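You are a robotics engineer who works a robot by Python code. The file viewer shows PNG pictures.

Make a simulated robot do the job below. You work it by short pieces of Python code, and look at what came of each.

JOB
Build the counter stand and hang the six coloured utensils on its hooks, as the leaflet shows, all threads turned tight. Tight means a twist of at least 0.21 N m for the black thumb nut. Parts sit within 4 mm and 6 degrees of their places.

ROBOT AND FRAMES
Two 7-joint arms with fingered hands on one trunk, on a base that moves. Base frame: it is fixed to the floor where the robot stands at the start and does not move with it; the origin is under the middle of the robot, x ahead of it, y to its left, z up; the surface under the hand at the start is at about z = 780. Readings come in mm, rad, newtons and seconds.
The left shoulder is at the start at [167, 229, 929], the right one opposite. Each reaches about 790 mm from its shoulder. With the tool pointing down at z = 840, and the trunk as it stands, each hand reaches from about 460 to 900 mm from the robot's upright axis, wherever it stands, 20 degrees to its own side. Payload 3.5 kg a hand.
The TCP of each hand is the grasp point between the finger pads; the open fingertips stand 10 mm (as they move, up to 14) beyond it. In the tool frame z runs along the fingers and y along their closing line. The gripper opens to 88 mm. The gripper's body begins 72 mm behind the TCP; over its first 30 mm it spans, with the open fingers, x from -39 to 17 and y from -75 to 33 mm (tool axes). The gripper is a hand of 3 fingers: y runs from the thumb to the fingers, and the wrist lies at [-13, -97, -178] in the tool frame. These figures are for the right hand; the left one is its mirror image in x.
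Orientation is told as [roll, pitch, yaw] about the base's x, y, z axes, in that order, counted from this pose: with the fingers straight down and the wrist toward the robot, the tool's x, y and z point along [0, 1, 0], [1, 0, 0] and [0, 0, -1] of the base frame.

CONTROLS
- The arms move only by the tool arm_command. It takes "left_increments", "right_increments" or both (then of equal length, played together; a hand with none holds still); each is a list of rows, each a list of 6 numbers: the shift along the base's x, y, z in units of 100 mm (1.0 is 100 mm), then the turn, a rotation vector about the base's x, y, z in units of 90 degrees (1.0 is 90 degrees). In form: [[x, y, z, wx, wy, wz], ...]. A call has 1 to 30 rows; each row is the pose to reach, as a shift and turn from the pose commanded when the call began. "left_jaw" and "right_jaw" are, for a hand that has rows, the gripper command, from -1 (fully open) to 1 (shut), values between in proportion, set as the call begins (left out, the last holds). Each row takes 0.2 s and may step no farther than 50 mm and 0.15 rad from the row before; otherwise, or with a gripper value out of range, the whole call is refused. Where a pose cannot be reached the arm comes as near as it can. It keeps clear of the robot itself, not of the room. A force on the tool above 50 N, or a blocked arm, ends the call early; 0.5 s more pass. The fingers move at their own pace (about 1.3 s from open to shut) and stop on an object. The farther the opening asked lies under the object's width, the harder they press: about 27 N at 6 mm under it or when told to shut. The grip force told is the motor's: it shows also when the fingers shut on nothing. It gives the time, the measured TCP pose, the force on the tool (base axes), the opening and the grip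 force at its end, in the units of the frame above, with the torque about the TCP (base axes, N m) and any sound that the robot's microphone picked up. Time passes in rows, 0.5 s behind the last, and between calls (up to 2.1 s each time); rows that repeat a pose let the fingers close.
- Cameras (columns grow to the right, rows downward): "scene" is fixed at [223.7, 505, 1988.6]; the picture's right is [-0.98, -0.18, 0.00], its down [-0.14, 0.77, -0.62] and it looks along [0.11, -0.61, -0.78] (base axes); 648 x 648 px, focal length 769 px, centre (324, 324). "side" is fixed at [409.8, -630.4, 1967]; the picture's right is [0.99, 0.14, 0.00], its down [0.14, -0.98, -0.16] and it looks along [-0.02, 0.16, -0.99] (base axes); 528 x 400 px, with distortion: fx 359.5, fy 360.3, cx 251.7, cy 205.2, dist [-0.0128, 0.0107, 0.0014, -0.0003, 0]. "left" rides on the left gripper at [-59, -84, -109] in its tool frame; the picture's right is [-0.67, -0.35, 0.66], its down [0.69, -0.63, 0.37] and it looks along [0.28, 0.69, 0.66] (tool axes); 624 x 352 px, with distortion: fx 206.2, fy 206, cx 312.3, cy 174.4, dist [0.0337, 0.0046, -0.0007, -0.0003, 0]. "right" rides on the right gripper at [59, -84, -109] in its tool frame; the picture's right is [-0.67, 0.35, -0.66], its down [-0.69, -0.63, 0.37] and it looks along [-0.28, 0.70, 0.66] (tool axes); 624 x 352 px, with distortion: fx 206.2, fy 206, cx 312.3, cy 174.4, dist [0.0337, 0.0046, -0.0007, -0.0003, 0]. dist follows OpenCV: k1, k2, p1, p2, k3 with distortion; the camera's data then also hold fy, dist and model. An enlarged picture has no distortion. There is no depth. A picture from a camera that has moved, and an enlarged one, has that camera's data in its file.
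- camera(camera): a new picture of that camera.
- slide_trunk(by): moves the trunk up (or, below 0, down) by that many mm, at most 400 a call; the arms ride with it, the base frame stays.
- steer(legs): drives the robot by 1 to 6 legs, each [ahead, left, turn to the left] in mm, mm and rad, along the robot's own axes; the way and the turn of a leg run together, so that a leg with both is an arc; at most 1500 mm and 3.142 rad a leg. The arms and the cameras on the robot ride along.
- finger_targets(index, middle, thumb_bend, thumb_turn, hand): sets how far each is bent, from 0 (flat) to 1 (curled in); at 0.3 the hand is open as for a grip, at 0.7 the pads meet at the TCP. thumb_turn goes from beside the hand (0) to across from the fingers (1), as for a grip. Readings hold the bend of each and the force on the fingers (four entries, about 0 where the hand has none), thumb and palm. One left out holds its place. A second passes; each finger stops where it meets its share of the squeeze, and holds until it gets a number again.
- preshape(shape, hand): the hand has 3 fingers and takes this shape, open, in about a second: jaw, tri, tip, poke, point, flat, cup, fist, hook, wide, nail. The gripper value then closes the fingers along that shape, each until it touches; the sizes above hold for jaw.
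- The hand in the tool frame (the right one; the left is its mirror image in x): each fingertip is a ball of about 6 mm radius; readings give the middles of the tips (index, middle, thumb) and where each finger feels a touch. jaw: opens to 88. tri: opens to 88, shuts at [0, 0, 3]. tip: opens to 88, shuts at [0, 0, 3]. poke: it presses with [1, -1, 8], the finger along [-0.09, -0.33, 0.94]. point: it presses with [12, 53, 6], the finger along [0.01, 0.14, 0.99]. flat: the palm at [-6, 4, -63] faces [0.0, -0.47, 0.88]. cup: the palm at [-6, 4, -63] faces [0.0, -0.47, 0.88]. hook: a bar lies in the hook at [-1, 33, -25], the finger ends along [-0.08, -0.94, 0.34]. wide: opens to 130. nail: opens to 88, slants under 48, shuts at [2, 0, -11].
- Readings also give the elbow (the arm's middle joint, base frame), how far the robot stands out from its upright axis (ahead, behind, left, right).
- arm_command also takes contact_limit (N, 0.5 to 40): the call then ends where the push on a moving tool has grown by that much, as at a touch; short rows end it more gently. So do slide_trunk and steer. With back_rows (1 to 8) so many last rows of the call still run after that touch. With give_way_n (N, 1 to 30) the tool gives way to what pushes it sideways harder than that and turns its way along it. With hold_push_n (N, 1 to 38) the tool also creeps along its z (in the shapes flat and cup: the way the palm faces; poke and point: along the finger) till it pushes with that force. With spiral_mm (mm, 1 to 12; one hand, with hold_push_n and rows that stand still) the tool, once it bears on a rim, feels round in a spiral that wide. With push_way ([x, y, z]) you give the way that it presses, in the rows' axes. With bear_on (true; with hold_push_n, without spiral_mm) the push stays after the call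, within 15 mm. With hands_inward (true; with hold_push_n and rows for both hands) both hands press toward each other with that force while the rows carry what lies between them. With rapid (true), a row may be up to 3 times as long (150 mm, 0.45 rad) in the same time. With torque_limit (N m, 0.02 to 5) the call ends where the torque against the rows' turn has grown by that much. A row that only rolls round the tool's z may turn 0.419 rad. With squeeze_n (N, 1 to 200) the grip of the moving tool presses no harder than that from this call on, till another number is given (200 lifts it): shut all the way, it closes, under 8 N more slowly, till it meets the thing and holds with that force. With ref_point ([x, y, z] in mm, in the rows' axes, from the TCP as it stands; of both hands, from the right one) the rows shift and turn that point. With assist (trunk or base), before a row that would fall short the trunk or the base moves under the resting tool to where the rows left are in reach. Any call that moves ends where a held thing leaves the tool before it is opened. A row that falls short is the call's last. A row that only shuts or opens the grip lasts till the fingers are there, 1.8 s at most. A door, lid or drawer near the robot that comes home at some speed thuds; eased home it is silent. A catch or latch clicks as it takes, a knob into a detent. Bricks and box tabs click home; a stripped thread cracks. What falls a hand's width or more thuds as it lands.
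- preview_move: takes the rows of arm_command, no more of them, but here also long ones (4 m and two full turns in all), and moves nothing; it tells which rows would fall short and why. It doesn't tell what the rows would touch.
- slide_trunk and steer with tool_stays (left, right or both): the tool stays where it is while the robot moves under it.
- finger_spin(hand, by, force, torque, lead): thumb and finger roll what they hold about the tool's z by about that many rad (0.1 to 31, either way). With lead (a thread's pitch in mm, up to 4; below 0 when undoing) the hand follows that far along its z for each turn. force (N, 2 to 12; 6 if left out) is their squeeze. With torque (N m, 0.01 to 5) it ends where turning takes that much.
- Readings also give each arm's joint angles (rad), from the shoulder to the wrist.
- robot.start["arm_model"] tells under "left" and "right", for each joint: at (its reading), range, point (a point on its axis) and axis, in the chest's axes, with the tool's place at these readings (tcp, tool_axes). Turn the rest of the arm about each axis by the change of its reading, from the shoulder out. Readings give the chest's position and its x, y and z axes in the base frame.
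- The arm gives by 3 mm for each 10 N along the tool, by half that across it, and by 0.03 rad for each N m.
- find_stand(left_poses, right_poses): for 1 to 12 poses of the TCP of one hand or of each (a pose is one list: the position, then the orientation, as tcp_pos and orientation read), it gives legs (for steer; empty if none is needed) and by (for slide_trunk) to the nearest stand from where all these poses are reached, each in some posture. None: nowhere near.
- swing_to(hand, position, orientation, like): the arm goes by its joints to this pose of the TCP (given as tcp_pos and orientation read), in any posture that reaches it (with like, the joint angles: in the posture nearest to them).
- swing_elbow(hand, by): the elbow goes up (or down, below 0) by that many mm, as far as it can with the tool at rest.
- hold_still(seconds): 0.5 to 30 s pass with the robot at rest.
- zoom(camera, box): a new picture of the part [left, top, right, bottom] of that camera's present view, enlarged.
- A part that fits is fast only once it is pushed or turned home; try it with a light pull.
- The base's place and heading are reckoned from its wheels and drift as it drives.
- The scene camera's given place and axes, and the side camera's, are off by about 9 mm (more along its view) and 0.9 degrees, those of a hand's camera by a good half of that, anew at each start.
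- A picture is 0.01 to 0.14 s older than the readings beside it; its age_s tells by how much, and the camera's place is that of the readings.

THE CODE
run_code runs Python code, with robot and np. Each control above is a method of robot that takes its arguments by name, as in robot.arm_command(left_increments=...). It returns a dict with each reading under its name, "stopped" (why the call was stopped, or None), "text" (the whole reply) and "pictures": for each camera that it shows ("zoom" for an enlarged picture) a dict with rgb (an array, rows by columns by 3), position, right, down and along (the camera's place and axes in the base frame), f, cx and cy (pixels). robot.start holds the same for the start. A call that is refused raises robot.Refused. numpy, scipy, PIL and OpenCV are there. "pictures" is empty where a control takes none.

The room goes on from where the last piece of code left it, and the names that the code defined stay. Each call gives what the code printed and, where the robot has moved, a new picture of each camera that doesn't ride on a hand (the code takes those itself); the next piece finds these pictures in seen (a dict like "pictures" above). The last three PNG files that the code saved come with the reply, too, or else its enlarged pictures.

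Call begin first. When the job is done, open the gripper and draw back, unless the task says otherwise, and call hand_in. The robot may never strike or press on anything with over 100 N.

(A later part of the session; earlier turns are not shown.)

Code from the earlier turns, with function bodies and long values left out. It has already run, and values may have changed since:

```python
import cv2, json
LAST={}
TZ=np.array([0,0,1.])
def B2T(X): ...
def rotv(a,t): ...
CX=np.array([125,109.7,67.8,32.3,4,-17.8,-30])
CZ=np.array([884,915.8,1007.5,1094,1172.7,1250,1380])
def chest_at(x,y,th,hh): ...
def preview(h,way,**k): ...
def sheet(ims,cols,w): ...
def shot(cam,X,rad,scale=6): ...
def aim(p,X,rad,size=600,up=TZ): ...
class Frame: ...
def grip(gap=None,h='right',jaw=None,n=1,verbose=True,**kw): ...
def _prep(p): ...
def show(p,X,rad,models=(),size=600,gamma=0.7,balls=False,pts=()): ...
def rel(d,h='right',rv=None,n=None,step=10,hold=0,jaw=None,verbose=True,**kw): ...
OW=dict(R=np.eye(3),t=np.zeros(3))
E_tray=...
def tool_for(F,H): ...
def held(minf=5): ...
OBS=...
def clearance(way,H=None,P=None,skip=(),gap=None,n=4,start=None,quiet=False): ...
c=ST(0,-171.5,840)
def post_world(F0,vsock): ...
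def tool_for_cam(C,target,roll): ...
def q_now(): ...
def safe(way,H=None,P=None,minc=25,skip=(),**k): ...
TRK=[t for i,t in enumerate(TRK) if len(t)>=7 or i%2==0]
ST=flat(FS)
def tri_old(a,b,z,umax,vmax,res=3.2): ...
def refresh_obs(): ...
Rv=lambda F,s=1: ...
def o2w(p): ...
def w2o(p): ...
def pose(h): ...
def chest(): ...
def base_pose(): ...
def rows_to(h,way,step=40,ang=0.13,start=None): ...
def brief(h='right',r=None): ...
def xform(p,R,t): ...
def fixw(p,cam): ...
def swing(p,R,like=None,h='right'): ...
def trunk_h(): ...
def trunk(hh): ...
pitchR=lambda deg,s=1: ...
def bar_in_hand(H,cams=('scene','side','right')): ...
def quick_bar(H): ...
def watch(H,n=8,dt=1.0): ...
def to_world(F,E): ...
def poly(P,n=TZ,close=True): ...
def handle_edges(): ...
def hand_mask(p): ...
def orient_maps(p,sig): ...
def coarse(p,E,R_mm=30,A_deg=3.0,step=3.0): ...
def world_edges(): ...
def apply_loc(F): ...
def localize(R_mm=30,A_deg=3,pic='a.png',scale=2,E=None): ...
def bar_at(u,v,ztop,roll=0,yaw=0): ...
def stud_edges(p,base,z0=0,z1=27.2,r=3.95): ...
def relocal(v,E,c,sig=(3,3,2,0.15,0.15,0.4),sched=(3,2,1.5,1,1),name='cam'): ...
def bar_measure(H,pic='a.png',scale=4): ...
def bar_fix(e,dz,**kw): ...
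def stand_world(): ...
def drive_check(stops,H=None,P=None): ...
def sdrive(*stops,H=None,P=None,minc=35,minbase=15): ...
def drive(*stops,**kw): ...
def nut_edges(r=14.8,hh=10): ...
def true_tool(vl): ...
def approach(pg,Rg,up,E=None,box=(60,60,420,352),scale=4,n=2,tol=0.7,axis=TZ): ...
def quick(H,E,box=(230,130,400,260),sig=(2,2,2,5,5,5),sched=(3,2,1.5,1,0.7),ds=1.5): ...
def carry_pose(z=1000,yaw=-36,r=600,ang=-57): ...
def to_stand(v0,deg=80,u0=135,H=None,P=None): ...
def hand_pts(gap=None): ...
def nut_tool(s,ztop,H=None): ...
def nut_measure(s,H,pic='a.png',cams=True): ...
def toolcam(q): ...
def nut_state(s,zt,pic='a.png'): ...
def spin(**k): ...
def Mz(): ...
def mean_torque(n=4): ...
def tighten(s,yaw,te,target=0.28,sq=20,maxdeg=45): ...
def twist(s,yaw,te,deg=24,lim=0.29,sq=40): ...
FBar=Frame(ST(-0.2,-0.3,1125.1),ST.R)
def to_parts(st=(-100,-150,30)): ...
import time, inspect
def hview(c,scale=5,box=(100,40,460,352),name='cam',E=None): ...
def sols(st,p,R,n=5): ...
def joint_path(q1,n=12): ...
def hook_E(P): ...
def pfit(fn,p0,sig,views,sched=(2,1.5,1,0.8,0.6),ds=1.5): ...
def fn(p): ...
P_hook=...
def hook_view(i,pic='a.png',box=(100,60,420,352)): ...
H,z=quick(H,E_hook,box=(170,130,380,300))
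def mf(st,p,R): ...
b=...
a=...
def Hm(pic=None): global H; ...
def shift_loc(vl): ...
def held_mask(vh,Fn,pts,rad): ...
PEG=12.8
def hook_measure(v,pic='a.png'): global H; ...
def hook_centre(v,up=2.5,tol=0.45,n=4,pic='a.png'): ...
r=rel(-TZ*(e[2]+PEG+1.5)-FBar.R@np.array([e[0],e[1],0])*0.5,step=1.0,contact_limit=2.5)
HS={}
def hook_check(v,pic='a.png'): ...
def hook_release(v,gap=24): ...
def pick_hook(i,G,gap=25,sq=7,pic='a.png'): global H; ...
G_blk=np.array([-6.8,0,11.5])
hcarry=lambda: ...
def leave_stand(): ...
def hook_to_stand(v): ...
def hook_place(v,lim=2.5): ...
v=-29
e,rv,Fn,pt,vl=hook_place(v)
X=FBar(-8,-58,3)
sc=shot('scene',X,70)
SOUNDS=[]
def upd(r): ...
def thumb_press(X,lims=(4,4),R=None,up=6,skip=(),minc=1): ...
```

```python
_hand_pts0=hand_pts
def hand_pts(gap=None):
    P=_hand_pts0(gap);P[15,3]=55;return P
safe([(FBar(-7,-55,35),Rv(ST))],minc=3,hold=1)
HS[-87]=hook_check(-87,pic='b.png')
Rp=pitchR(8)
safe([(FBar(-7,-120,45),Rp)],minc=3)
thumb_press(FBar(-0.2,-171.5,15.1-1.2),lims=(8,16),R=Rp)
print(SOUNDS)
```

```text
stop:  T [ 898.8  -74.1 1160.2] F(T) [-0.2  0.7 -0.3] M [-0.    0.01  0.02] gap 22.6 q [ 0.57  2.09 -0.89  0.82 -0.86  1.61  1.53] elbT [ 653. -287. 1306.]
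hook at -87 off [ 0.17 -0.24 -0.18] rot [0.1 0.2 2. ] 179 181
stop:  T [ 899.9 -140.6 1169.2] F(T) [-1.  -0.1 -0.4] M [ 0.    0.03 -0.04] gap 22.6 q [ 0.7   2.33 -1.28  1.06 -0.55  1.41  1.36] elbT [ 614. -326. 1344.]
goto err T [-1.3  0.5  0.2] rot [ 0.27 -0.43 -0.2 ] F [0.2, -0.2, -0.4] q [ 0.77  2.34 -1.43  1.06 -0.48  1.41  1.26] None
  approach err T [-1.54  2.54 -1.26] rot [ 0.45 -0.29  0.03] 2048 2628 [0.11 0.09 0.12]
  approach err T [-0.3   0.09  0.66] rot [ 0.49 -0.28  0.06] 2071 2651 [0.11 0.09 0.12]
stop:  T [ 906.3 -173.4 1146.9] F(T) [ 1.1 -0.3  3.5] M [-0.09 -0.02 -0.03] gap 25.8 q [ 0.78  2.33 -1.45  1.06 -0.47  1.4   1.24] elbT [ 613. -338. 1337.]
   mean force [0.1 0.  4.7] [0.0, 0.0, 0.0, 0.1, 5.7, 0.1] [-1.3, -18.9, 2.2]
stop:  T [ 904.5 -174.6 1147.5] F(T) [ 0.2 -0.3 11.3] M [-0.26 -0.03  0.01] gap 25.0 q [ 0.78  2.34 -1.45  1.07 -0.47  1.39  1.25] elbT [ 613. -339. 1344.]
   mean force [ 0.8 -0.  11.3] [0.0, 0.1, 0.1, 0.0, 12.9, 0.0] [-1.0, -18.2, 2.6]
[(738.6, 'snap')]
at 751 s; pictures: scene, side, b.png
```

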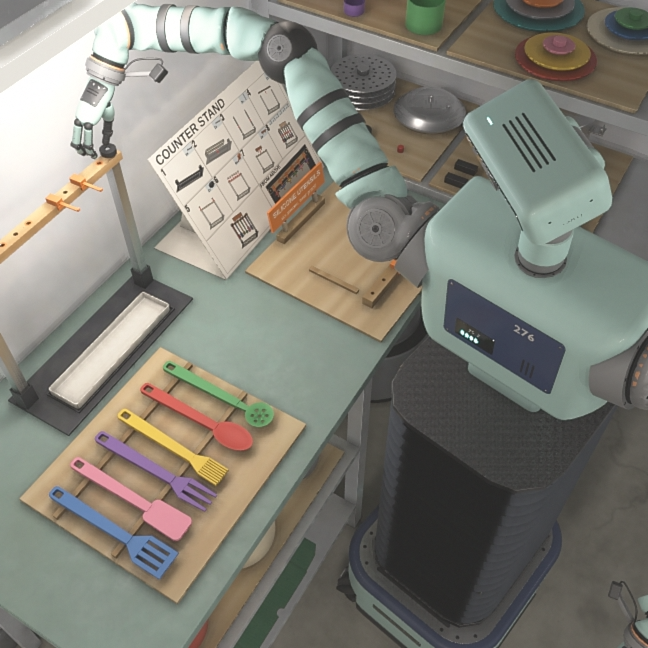

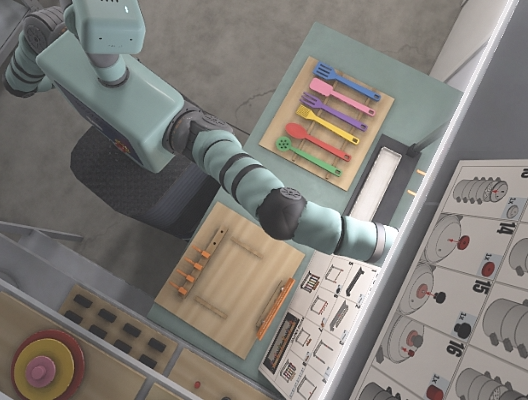

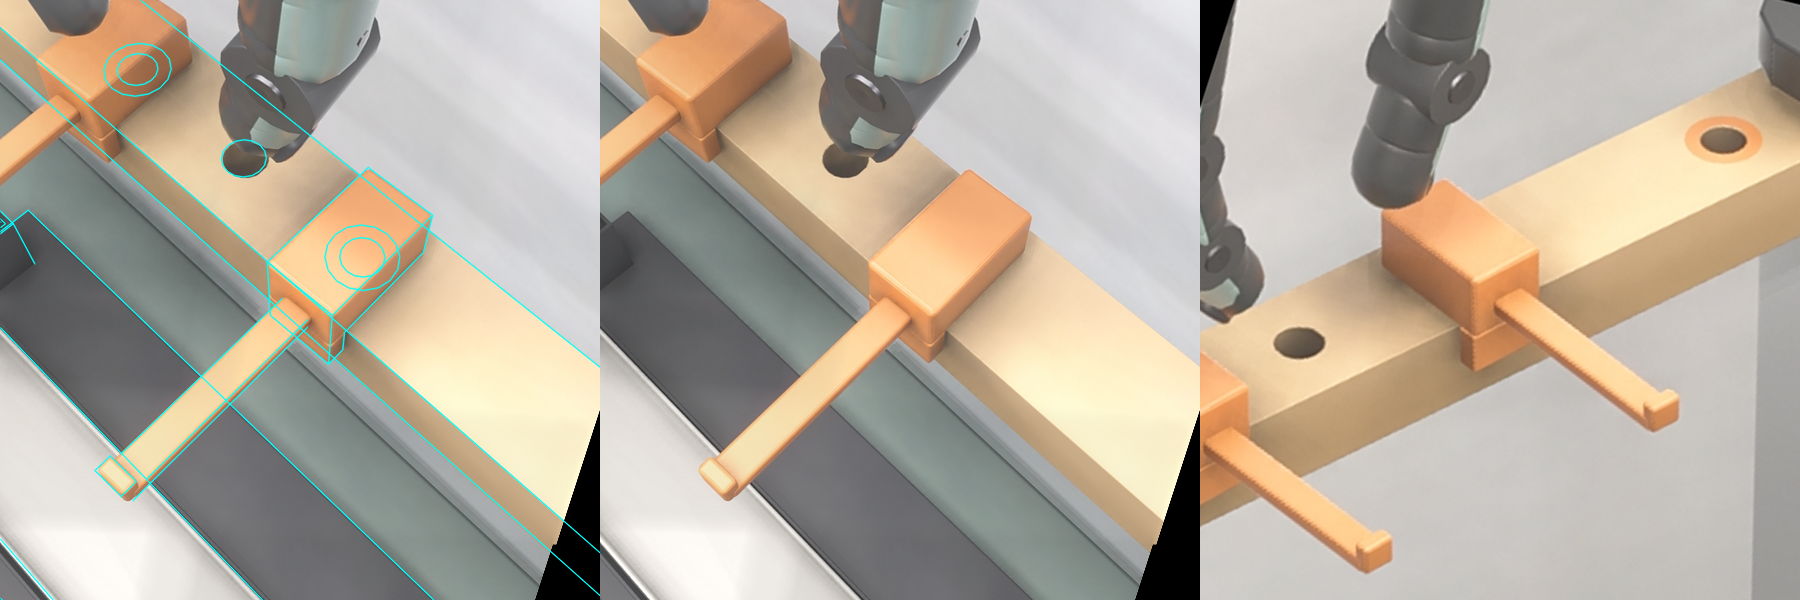

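```python
def shift_between(a,b,X,rad=14):
    qa,qb=[cv2.cvtColor(aim(p,X,rad,200)['rgb'],cv2.COLOR_RGB2GRAY).astype(np.float32) for p in(a,b)]
    M=np.eye(2,3,dtype=np.float32);cc,M=cv2.findTransformECC(qa,qb,M,cv2.MOTION_TRANSLATION,(3,100,1e-6),None,5);return (M[:,2]*rad/100).round(2)
def pull_test(s,lift=2.5):
    pg=FBar(-2.2,s*171.5,12.5);Rg=Rv(ST)
    grip(43,n=3,verbose=False)
    safe([(pg+TZ*26,Rg)],minc=3,verbose=False)
    d,vl=approach(pg,Rg,17,box=(100,60,420,352),n=2,tol=0.7)
    r=rel(d-TZ*17,step=3,contact_limit=2,hold=1);assert not r['stopped']
    Xs=[ST(0,s*171.5,822),ST(-113,s*186,792),ST(0,s*171.5,880),ST(-62,s*135,805)]
    a=shot('scene',ST(-50,s*171.5,820),110)
    grip(jaw=1,n=8,squeeze_n=12)
    f0=np.array(upd(robot.hold_still(seconds=0.6))['right_mean force']);b0=shot('scene',ST(-50,s*171.5,820),110);z0=pose('right')[0][2]
    out=[]
    for k in range(2):
        rel(TZ*lift*0.8,n=2,hold=1,verbose=False)
        f1=np.array(upd(robot.hold_still(seconds=0.6))['right_mean force']);b=shot('scene',ST(-50,s*171.5,820),110)
        print('lifted %.1f'%(pose('right')[0][2]-z0),'force',B2T(OW['R']@(f1-f0)).round(1),'picture shifts (right, down)',[shift_between(b0,b,X).tolist() for X in Xs])
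        if abs(f1[2]-f0[2])>7: break
    rel(-TZ*(pose('right')[0][2]-z0),n=4,hold=1)
    grip(43,n=4,verbose=False);rel(TZ*24,step=8,verbose=False)
    c=shot('scene',ST(-50,s*171.5,820),110);print('after',[shift_between(a,c,X).tolist() for X in Xs])
    sheet([show(p,ST(-10,s*171.5,815),45) for p in(b0,b,c)],3,600).save('a.png')
pull_test(-1)
```

```text
goto err T [ 1.6 -1.7 -1.2] rot [-0.41 -0.46 -0.02] F [-0.4, 0.3, 0.0] q [ 0.72  2.24 -1.47  0.83 -0.54  1.71  1.15] None
  approach err T [ 0.61  1.73 -2.38] rot [-0.09 -0.45  0.11] 2531 3175 [0.09 0.08 0.12]
  approach err T [-0.14  0.63  0.92] rot [-0.11 -0.49  0.08] 2534 3199 [0.09 0.08 0.12]
stop:  T [ 905.2 -192.9 1137.7] F(T) [0.3 0.2 0.8] M [ 0.02 -0.03 -0.02] gap 40.7 q [ 0.74  2.24 -1.52  0.88 -0.49  1.66  1.14] elbT [ 634. -328. 1321.]
gap 22.2 grip 8.2 tips [[4.4, 16.2, 3.8], [-8.6, 17.8, 2.8], [0.7, -18.2, 2.2]] ff [5.9, 3.3, 0.0, 0.0, 7.2, 0.1] F [0.4, 1.3, 0.7] None
lifted 1.1 force [-0.2  0.1 -3.9] picture shifts (right, down) [[0.009999999776482582, -0.009999999776482582], [0.0, -0.0], [-0.07999999821186066, -0.12999999523162842], [-0.0, -0.0]]
lifted 1.8 force [-0.6  0.  -6.8] picture shifts (right, down) [[-0.009999999776482582, -0.009999999776482582], [-0.0, -0.0], [-0.14000000059604645, 0.029999999329447746], [0.0, -0.0]]
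stop:  T [ 905.4 -193.  1138.2] F(T) [-1.7  0.6 -4.5] M [-0.02  0.03 -0.04] gap 21.9 q [ 0.74  2.25 -1.51  0.88 -0.49  1.66  1.15] elbT [ 631. -326. 1322.]
after [[0.05000000074505806, 0.009999999776482582], [0.0, -0.0], [0.029999999329447746, -0.019999999552965164], [0.009999999776482582, 0.0]]
at 767 s; pictures: scene, side, a.png
```

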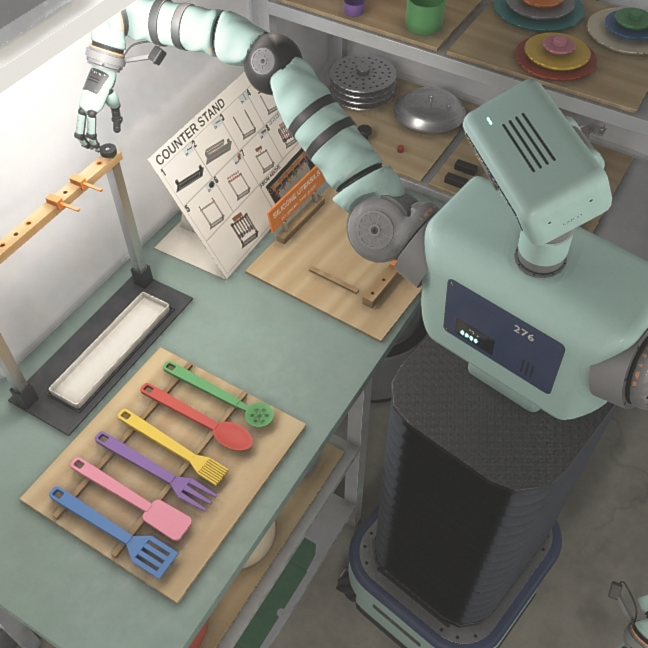

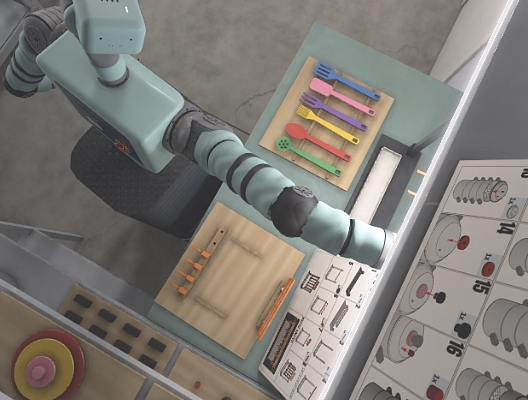

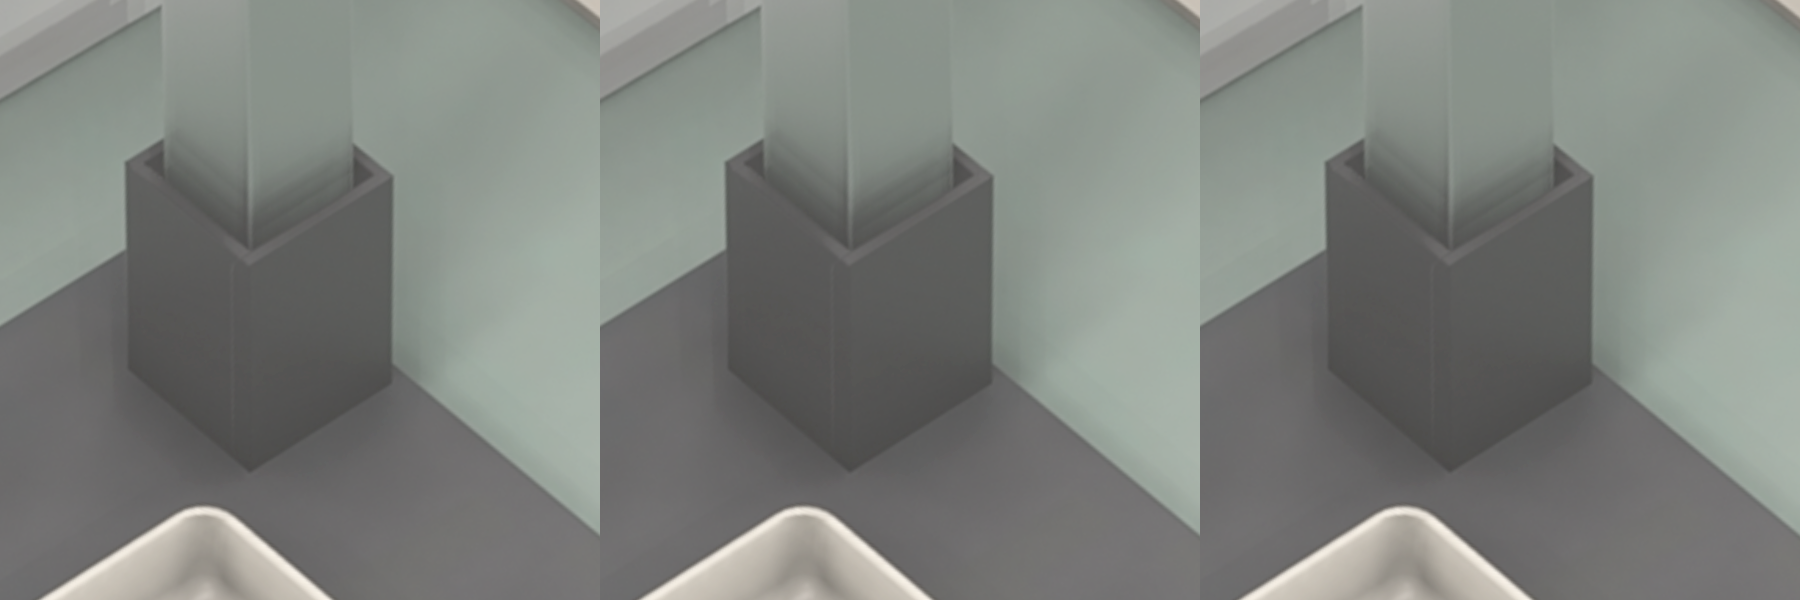

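```python
print([ (a.round(1),b.round(1)) for a,b,_,_ in E_tray][:6])
p,R=pose('right');Rp=pitchR(25)
grip(15,n=1,verbose=False)
safe([(p-ST.u*150,R),(ST(-190,-20,1000),Rp),(ST(-90,0,870),Rp),(ST(-61,0,825),Rp)],minc=5,hold=1)
a=shot('scene',ST(-61,0,805),170)
r=rel(-TZ*24,step=2,contact_limit=3)
if r['stopped']:
    r=rel(-TZ*4,step=0.8,contact_limit=12);r=upd(robot.hold_still(seconds=0.5));print(B2T(OW['R']@np.array(r['right_mean force'])).round(1),r['right_finger forces'])
b=shot('scene',ST(-61,0,805),170)
rel(TZ*40,step=10)
c=shot('scene',ST(-61,0,805),170);print([shift_between(a,c,ST(-62,s_*135,805)).tolist() for s_ in(1,-1)])
show(b,ST(-61,0,805),160,size=800).save('a.png')
```

```text
[(array([ -34.6, -132. ,    0. ]), array([-34.6, 132. ,   0. ])), (array([  34.6, -132. ,    0. ]), array([ 34.6, 132. ,   0. ])), (array([ -28. , -139.3,    0. ]), array([  28. , -139.3,    0. ])), (array([-28. , 139.3,   0. ]), array([ 28. , 139.3,   0. ]))]
Traceback (most recent call last):
  File "code133", line 4, in <module>
    safe([(p-ST.u*150,R),(ST(-190,-20,1000),Rp),(ST(-90,0,870),Rp),(ST(-61,0,825),Rp)],minc=5,hold=1)
    ~~~~^^^^^^^^^^^^^^^^^^^^^^^^^^^^^^^^^^^^^^^^^^^^^^^^^^^^^^^^^^^^^^^^^^^^^^^^^^^^^^^^^^^^^^^^^^^^^
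  File "code60", line 5, in safe
    return move('right',way,**k)
  File "code19", line 8, in move
    if 'every row is in reach' not in pv['text']: raise Short(pv['text'])
                                                  ^^^^^^^^^^^^^^^^^^^^^^^
Short: right hand would fall short: row 3, 4, 5, 6, 7, 8, 9, 10, 11, 12, 13, 14, 15, 16, 17, 18 (row 3: joint 2 at its end (1 is at the shoulder); short by 25.0 mm and 0.0 rad; another posture of the arm reaches the last pose; with assist the robot looks for a place from which the rows are in reach)
right fingertips at the last pose, as now bent (base frame): [[795.0, -260.0, 819.0], [808.0, -263.0, 825.0], [792.0, -286.0, 822.0]]
at 769 s; pictures: scene, side
```

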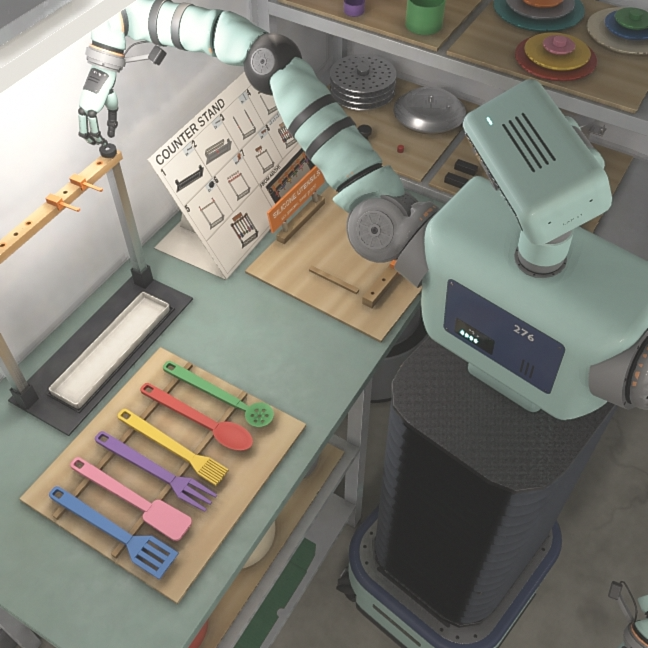

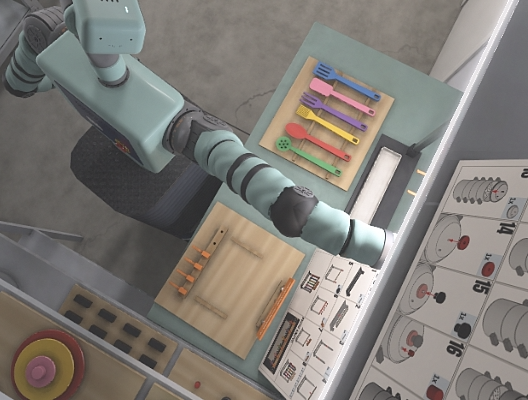

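```python
Rp=rotv(TZ,np.radians(8))@pitchR(15)
way=[(ST(-50,-20,1165),Rv(ST)),(ST(-170,10,1130),Rv(ST)),(ST(-190,10,1000),Rp),(ST(-100,0,870),Rp),(ST(-61,0,825),Rp)]
clearance(way);print(preview('right',way))
for p_,R_ in way: 
    a=mf((*base_pose(),trunk_h()),p_,R_);print(a and (round(a[0],2),a[1].round(2),B2T(a[2]).round(0)))
```

```text
clearance [('base', (5.8, 'hand0', np.float64(5.0))), ('wall', (11.4, 'hand15', np.float64(0.0))), ('postR', (14.4, 'hand0', np.float64(0.0))), ('hk-87', (18.1, 'hand1', np.float64(0.45)))]
every row is in reach
right fingertips at the last pose, as now bent (base frame): [[793.0, -260.0, 820.0], [806.0, -262.0, 823.0], [793.0, -286.0, 822.0]]
Traceback (most recent call last):
  File "code134", line 5, in <module>
    a=mf((*base_pose(),trunk_h()),p_,R_);print(a and (round(a[0],2),a[1].round(2),B2T(a[2]).round(0)))
  File "code119", line 3, in mf
    o=[x for x in iks2('right',p,R,stance(*st),SEEDF) if x[1][5]>0];return o[0] if o else None
                                   ~~~~~~^^^^^
  File "code13", line 5, in stance
    b=T2B(u,v,0); return chest_at(b[0],b[1],A0+np.radians(deg),hh)
                         ~~~~~~~~^^^^^^^^^^^^^^^^^^^^^^^^^^^^^^^^^
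  File "code11", line 21, in chest_at
    Rz=rotv([0,0,1],th); c=np.array([x,y,0])+Rz@np.array([np.interp(hh,HS,CX),-1.5,np.interp(hh,HS,CZ)])
                                                          ~~~~~~~~~^^^^^^^^^^
ValueError: object of too small depth for desired array
at 769 s; pictures: scene, side
```

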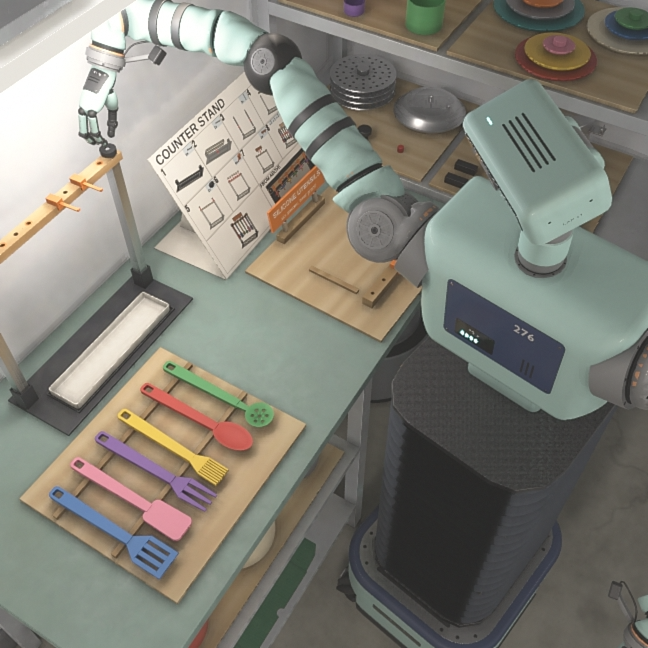

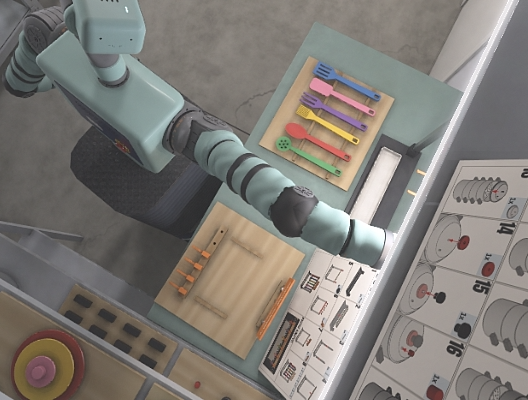

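```python
import types
mine={'HS','HV','HK','HP','P0','W','v','i','o','a','b','c','sc','sd','sg','pp','fn','z','d','s','e','H','r','p','R','X','q','pt','Rt','way','pu','p0','Ew','Ec','Fc','Fh','Fs','v1','v2','v3','vl','wr','im0','im1','Rp','pg','Rg','pc','Rc','rv','Fn','ax','y0','te','yaw','zt','hh','st','n','k','f','deg','u0','dv','mf','sols','pfit','hview','PEG'}
def gl(co):
    import dis
    out={x.argval for x in dis.get_instructions(co) if x.opname=='LOAD_GLOBAL'}
    for k in co.co_consts:
        if isinstance(k,types.CodeType): out|=gl(k)
    return out
for nm,fx in list(globals().items()):
    if isinstance(fx,types.FunctionType) and fx.__code__.co_filename.startswith('code'):
        u_=gl(fx.__code__)&mine
        if u_: print(nm,fx.__code__.co_filename,u_)
print(CX,CZ);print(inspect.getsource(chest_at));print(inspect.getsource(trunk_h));print(TRK[:12] if len(str(TRK))<3000 else str(TRK)[:1500])
```

```text
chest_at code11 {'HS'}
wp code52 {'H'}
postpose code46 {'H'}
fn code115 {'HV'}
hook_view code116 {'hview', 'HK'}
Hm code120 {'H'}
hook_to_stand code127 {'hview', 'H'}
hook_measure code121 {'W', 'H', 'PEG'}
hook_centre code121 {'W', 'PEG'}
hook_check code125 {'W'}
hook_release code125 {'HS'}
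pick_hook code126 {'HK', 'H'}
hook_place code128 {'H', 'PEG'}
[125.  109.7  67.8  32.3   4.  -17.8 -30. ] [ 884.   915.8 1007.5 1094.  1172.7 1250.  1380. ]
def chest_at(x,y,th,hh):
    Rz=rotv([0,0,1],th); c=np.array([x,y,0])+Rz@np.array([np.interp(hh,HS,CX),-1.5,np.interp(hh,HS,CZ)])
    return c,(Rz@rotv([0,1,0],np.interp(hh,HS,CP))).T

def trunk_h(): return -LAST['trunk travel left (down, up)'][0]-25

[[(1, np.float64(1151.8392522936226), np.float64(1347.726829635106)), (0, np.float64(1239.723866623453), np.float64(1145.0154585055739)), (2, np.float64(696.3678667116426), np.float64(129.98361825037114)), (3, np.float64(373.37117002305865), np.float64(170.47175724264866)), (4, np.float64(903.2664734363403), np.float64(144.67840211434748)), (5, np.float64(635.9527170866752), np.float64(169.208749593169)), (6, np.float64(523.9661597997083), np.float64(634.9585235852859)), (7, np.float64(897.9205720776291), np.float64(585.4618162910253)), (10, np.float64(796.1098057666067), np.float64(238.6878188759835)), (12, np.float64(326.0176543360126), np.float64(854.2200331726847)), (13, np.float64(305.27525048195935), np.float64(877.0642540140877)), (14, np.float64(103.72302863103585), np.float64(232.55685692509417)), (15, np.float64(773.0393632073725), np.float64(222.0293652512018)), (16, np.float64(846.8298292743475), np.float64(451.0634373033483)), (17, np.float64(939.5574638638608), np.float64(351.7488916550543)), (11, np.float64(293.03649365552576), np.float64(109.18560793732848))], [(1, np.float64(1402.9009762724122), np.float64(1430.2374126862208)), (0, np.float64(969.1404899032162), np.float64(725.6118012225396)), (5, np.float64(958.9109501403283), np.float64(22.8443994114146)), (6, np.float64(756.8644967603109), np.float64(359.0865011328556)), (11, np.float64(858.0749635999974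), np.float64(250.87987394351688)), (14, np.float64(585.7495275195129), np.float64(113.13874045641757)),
at 769 s; pictures: none, as the robot has not moved
```

```python
import linecache,re
HKS=HS;HS=np.array([-25,0,75,150,225,300,430])
def hook_release(v,gap=24):
    grip(gap,n=4)
    rel(TZ*24,step=6,verbose=False);rel(ST.v*32,step=16,hold=1)
    HKS[v]=hook_check(v)
    OBS['hk%d'%v]=(Frame(FBar(0,v,0),FBar.R),(-17,-7,-7),(8,7,12.5));OBS['arm%d'%v]=(Frame(FBar(0,v,0),FBar.R),(-57,-3,3),(-17,3,9))
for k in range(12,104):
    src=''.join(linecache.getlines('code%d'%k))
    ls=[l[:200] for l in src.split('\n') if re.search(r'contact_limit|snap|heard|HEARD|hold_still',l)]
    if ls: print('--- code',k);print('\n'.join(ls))
```

```text
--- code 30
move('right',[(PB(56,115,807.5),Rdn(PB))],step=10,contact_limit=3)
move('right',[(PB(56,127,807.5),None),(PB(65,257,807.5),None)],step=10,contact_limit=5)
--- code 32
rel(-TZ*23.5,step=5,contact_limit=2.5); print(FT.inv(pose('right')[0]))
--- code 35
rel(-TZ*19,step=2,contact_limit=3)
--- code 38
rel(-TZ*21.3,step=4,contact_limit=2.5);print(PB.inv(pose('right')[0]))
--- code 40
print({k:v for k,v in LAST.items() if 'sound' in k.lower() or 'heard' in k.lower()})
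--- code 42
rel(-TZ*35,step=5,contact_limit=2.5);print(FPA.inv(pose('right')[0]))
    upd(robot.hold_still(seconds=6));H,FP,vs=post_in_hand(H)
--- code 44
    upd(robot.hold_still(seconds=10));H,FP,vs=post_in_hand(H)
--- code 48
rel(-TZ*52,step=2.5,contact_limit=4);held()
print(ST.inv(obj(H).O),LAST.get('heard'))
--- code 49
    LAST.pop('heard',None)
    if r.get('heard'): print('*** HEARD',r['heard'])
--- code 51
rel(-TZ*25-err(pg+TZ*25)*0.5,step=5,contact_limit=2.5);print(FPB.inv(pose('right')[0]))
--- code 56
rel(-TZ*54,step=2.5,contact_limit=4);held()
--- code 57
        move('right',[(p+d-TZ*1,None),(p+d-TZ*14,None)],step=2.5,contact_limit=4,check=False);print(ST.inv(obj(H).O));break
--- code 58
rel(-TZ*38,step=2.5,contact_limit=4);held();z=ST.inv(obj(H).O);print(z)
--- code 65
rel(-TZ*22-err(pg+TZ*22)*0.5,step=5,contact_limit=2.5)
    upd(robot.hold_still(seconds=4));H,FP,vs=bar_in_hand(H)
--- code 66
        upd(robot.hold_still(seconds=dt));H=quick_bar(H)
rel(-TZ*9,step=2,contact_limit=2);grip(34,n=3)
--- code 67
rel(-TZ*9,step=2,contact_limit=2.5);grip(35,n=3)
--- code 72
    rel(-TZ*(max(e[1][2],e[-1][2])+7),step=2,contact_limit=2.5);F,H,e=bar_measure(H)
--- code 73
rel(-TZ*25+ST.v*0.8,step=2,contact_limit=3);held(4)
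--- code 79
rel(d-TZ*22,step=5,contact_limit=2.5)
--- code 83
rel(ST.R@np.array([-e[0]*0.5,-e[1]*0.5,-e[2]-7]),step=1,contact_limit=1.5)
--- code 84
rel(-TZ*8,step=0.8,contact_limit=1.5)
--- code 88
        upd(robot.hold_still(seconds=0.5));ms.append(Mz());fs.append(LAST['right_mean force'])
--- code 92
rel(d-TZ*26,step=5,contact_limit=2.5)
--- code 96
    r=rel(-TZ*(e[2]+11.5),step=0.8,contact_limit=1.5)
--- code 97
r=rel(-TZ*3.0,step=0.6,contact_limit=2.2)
at 769 s; pictures: none, as the robot has not moved
```

```python
safe(way,minc=5,hold=1)
a=shot('scene',ST(-61,0,805),170)
r=rel(-TZ*24,step=2,contact_limit=3)
if r['stopped']:
    r=rel(-TZ*4,step=0.8,contact_limit=12);r=upd(robot.hold_still(seconds=0.5));print(B2T(OW['R']@np.array(r['right_mean force'])).round(1),r['right_finger forces'])
b=shot('scene',ST(-61,0,805),170)
rel(TZ*40,step=10)
c=shot('scene',ST(-61,0,805),170);print([shift_between(a,c,ST(-62,s_*135,805)).tolist() for s_ in(1,-1)])
show(b,ST(-61,0,805),160,size=800).save('a.png')
```

```text
stop:  T [844.4 -19.2 823.6] F(T) [-0.9 -0.6 -0.8] M [0.02 0.04 0.  ] gap 14.4 q [ 1.04  1.76 -1.99  1.37  0.53  0.43  0.66] elbT [ 681. -238. 1219.]
stop: stopped in row 12 (right hand): the force on the tool changed by as mu T [843.6 -19.2 803.7] F(T) [0.4 0.3 1.1] M [0.01 0.01 0.02] gap 15.4 q [ 1.04  1.7  -2.05  1.33  0.68  0.46  0.53] elbT [ 683. -226. 1205.]
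stop:  T [844.1 -18.9 804.1] F(T) [1.4 0.8 7.9] M [ 0.09  0.04 -0.04] gap 16.3 q [ 1.03  1.7  -2.04  1.32  0.69  0.47  0.52] elbT [ 684. -225. 1202.]
[0.5 0.8 8.3] [8.6, 0.1, 0.1, 0.0, 0.0, 0.0]
stop:  T [845.4 -19.3 838.4] F(T) [0.1 0.3 0.4] M [-0.03 -0.02  0.  ] gap 14.7 q [ 1.17  1.8  -2.1   1.4   0.46  0.43  0.72] elbT [ 678. -246. 1227.]
[[0.1899999976158142, -0.009999999776482582], [0.17000000178813934, -0.07999999821186066]]
at 780 s; pictures: scene, side, a.png
```

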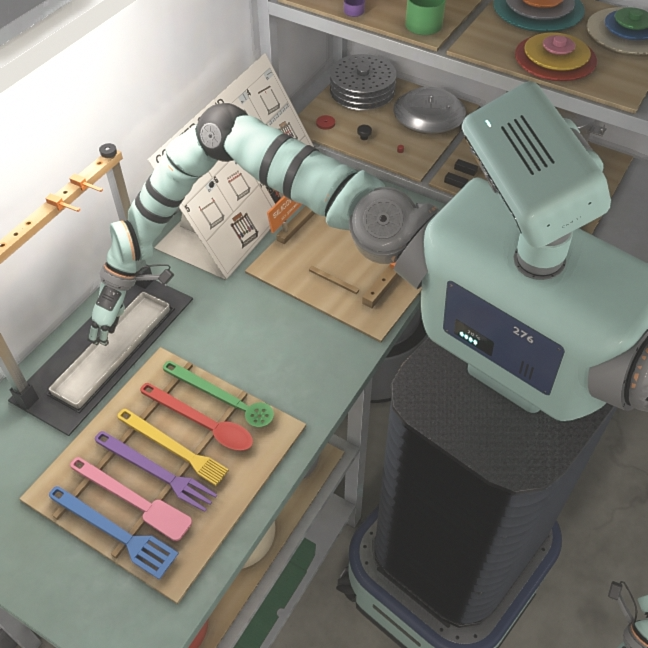

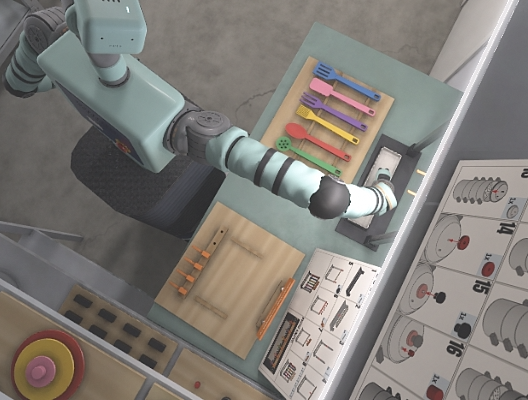

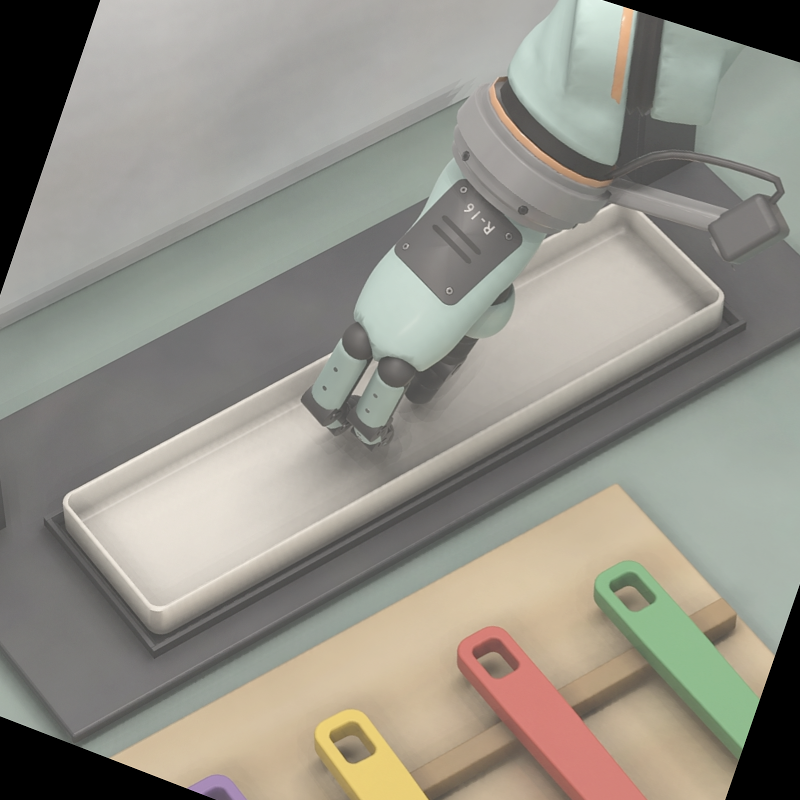

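```python
safe([(ST(-110,0,880),Rp),hcarry()],minc=10);to_parts()
pick_hook(2,G_blk,sq=10)
```

```text
stop:  T [686.4  58.2 959.9] F(T) [-0.2 -0.1 -1.2] M [-0.03  0.01 -0.01] gap 14.7 q [ 0.98  2.01 -1.34  1.89 -1.07  0.53  2.46] elbT [ 661. -283. 1275.]
drive clearance [('base/table', 21), ('arm-29', 78), ('arm-87', 96), ('rack', 112)]
drive None [-104.1 -154.3   28.3] [456.0, 256.0, 463.0, 600.0]
localize: peak 1.7, inliers 1865/2256, dz 0.2, sd [0.08 0.05 0.01] hand moved by [2.3 1.5 0. ] turn 0.02 base [-101.9 -153.1   30. ]
goto err T [ 0.2 -0.2  0.9] rot [-0.38 -0.15 -0.05] F [-1.0, -0.6, -0.3] q [ 0.83  1.78 -1.65  1.35 -0.4   1.06  0.76] None
  approach err T [ 0.61 -0.35 -0.67] rot [-0.18 -0.14 -0.12] 1000 1392 [0.13 0.09 0.18]
  approach err T [ 0.01 -0.26  0.64] rot [-0.18 -0.18 -0.1 ] 1031 1418 [0.13 0.09 0.18]
   base shifted [0.1 0.  0. ]
stop:  T [ 459.3 -480.6  822.8] F(T) [ 0.9 -1.2 -0.1] M [ 0.03  0.02 -0.03] gap 24.8 q [ 0.81  1.74 -1.65  1.34 -0.36  1.04  0.73] elbT [ 261. -557. 1208.]
hook moved [ 0.31 -0.09 -0.01 -0.   -0.01  0.33] 103 107 tool in hook [-7.7   1.18 11.41] tips [[-12.4, 20.1, 7.3], [0.8, 20.3, 8.0], [-8.1, -17.6, 8.8]]
hook moved [ 0.31 -0.06 -0.01 -0.01  0.   -0.01] 116 121 tool in hook [-6.74 -0.11 11.74] tips [[-11.5, 18.8, 7.6], [1.7, 19.1, 8.3], [-7.1, -18.9, 9.1]]
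gap 8.4 grip 10.7 tips [[4.9, 9.0, 3.5], [-9.4, 10.1, 3.6], [0.6, -11.6, 2.0]] ff [7.3, 4.0, 0.0, 0.1, 9.5, 0.1] F [0.4, 1.5, 0.1] None
hook moved [ 0.73 -0.26  0.01  0.    0.01  0.38] 81 109 tool in hook [-7.26  0.6  11.71] tips [[-12.1, 9.6, 8.2], [2.2, 10.6, 8.1], [-7.9, -11.0, 9.7]]
   ff [7.3, 4.0, 0.0, 0.1, 9.5, 0.1] [[4.9, 9.0, 3.5], [-9.4, 10.1, 3.6], [0.6, -11.6, 2.0]] 8.4 OK
   ff [6.6, 3.5, 0.1, 0.0, 10.1, 0.1] [[4.9, 9.0, 3.5], [-9.4, 10.1, 3.6], [0.0, -12.4, 1.5]] 8.3 OK
   ff [6.4, 4.0, 0.0, 0.0, 10.5, 0.0] [[4.9, 9.0, 3.5], [-10.1, 10.0, 3.4], [0.0, -12.4, 1.5]] 8.7 OK
   in hand [-7.85 -1.23 12.28] moved [ 0.59 -0.71 -0.57 -0.23 -0.11  1.49] 175 181
at 798 s; pictures: scene, side, a.png
```

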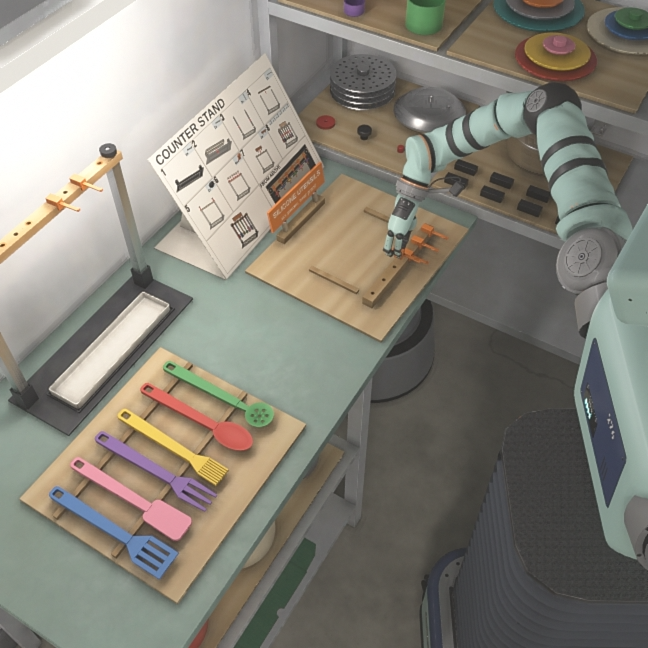

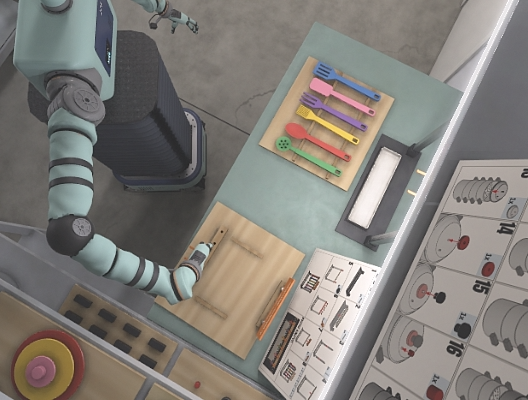

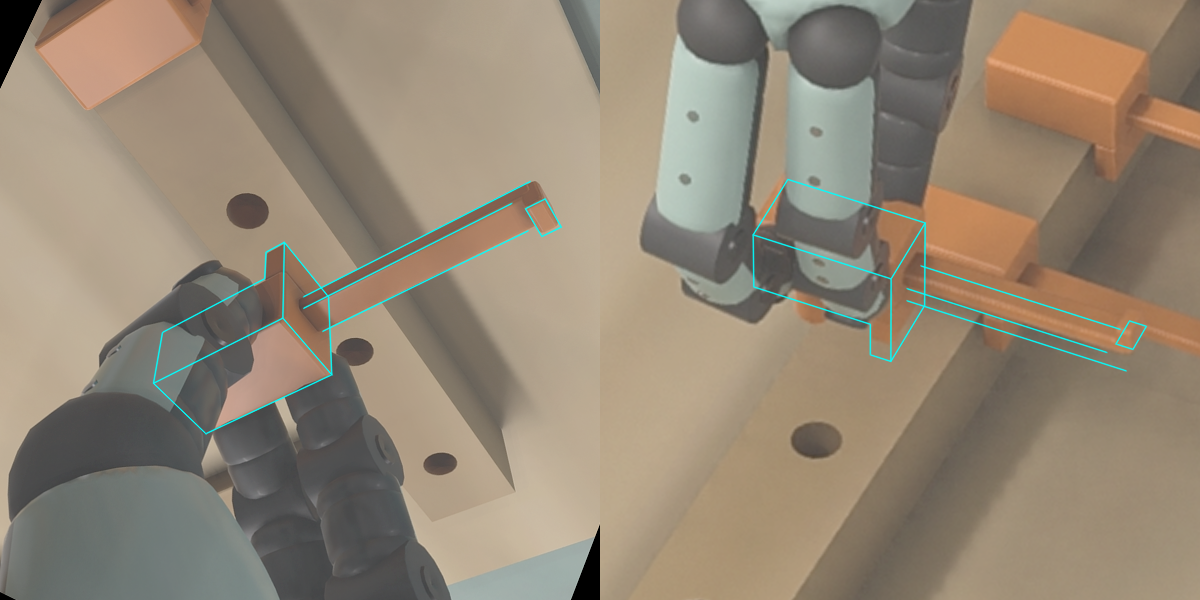

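```python
def hook_place(v,lim=4.5):
    pt,Rt=tool_for(Frame(FBar(0,v,PEG+9),FBar.R),H)
    safe([(pt,Rt)],H=H,P=P_hook,minc=2,step=20,hold=1);assert held(3)
    e,rv,Fn,pt,vl=hook_centre(v,pic=None,tol=0.6)
    assert np.hypot(e[0],e[1])<1.0
    n0=len(SOUNDS)
    r=rel(-TZ*(e[2]+PEG-3.0)-FBar.R@np.array([e[0],e[1],0])*0.5,step=1.0,contact_limit=2.2,hold=1);held(3)
    for k in range(3):
        e,rv,Fn,pt,vl=hook_measure(v,pic='a.png')
        if e[2]>-6: return e,False
        if abs(rv[2])<0.9 or k==2 or len(SOUNDS)>n0: break
        rel(np.zeros(3),rv=-TZ*rv[2],ref_point=Fn.O-pt,n=1,hold=1,verbose=False)
    if len(SOUNDS)==n0: r=rel(-TZ*(e[2]+PEG+2.5),step=1.0,contact_limit=lim);held(3)
    e,rv,Fn,pt,vl=hook_measure(v)
    return e,len(SOUNDS)>n0
v=29
hook_to_stand(v)
e,snapped=hook_place(v);print(snapped)
if e[2]<-11.8: hook_release(v)
```

```text
ff [6.4, 3.8, 0.0, 0.0, 10.0, 0.1] [[4.9, 9.0, 3.5], [-10.3, 8.7, 2.5], [0.0, -12.4, 1.5]] 9.1 OK
drive clearance [('base/table', 90), ('hooks', 107), ('rack', 113), ('utensils', 117)]
drive None [  73.1 -190.7   81.5] [452.0, 251.0, 463.0, 602.0]
localize: peak 3.2, inliers 711/830, dz 0.1, sd [0.07 0.07 0.03] hand moved by [-0.3 -8.1 -0. ] turn -0.28 base [  71.3 -196.2   79.7]
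drive clearance [('base/table', 19), ('arm-29', 89), ('arm-87', 108), ('top', 118)]
drive None [ 136.4 -197.    79.8] [452.0, 245.0, 461.0, 605.0]
   ff [6.1, 3.8, 0.0, 0.0, 9.9, 0.1] [[4.8, 8.7, 3.2], [-10.3, 8.7, 2.5], [-0.7, -13.0, 1.3]] 8.3 OK
   in hand [-8.35 -1.3  12.46] moved [ 0.5  -0.08 -0.18  0.55 -0.32  0.14] 173 181
stop:  T [ 833.9   12.2 1164.3] F(T) [-0.1  0.7 -0.2] M [ 0.    0.   -0.02] gap 7.9 q [ 0.96  2.25 -1.11  1.3  -0.94  1.35  1.92] elbT [ 625. -272. 1323.]
   ff [6.3, 3.5, 0.0, 0.0, 9.7, 0.0] [[4.8, 8.7, 3.2], [-10.3, 8.7, 2.5], [-0.2, -13.0, 3.8]] 7.9 OK
cam fit x [ 1.8  -0.73 -0.6   0.09  0.06 -0.02] sd [0.23 0.16 0.23 0.03 0.03 0.02] inliers 1709 / 1997 [1997]
   base shifted [-1.6  0.   0. ]
stop:  T [ 895.1    8.8 1156.9] F(T) [-0.   0.4 -0.2] M [ 0.02  0.01 -0.01] gap 7.8 q [ 0.9   2.01 -0.97  0.84 -1.13  1.61  1.69] elbT [ 657. -223. 1282.]
   ff [6.3, 3.4, 0.0, 0.1, 9.6, 0.0] [[4.8, 8.7, 3.2], [-10.3, 8.7, 2.5], [-0.2, -13.0, 3.8]] 7.8 OK
t 809.7 peg tip over hole [ 0.12 -1.61  8.39] rot [ 1.1 -0.6 -0.8] in hand [-8.57 -1.31 12.36] 171 / 181 cam [ 0.5 -0.1 -0. ] 1428 / 1805
t 810.5 peg tip over hole [-0.45  0.09  2.44] rot [0.2 0.3 0.3] in hand [-8.56 -1.48 12.1 ] 168 / 181 cam [ 1.   0.7 -0. ] 1471 / 1860
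stop:  T [ 895.4   12.1 1139.2] F(T) [ 0.1 -0.8 -0.4] M [0.02 0.02 0.03] gap 7.9 q [ 0.88  1.99 -0.99  0.84 -1.1   1.6   1.66] elbT [ 661. -220. 1280.]
   ff [6.0, 3.2, 0.1, 0.0, 9.8, 0.1] [[4.8, 8.7, 3.2], [-10.3, 8.7, 2.5], [0.5, -13.1, 2.4]] 7.9 OK
t 813.5 peg tip over hole [-0.1   0.18 -8.96] rot [ 0.2  0.1 -0. ] in hand [-8.51 -1.59 12.07] 173 / 181 cam [-1.   1.3  0.2] 1389 / 1804
*** HEARD snap
stop: stopped in row 7 (right hand): the force on the tool changed by as muc T [ 895.3   10.4 1135.8] F(T) [ 0.1 -0.2  2.4] M [-0.02  0.02  0.  ] gap 8.4 q [ 0.87  1.99 -1.01  0.84 -1.08  1.58  1.66] elbT [ 661. -220. 1280.]
   ff [6.6, 3.3, 0.0, 0.0, 10.3, 0.1] [[4.8, 8.7, 3.2], [-10.2, 8.5, 3.4], [0.5, -13.1, 2.4]] 8.4 CHECK
t 815.6 peg tip over hole [  0.45  -0.22 -12.81] rot [ 1.1 -0.2  0.3] in hand [-8.45 -1.5  11.7 ] 171 / 181 cam [-0.9  0.4 -0.9] 1354 / 1787
True
gap 22.8 grip 0.0 tips [[4.9, 18.0, 3.9], [-8.7, 18.4, 2.6], [0.1, -19.2, 2.9]] ff [0.2, 0.0, 0.0, 0.0, 0.0, 0.0] F [0.3, 0.7, -0.1] None
stop:  T [ 895.8   43.5 1158.4] F(T) [0.2 0.2 0.7] M [-0.02  0.    0.  ] gap 22.8 q [ 1.03  1.84 -0.79  0.7  -1.51  1.78  1.69] elbT [ 670. -184. 1261.]
hook at 29 off [ 0.29 -0.73 -0.28] rot [0.2 0.4 0.7] 180 181
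at 819 s; pictures: scene, side, a.png
```

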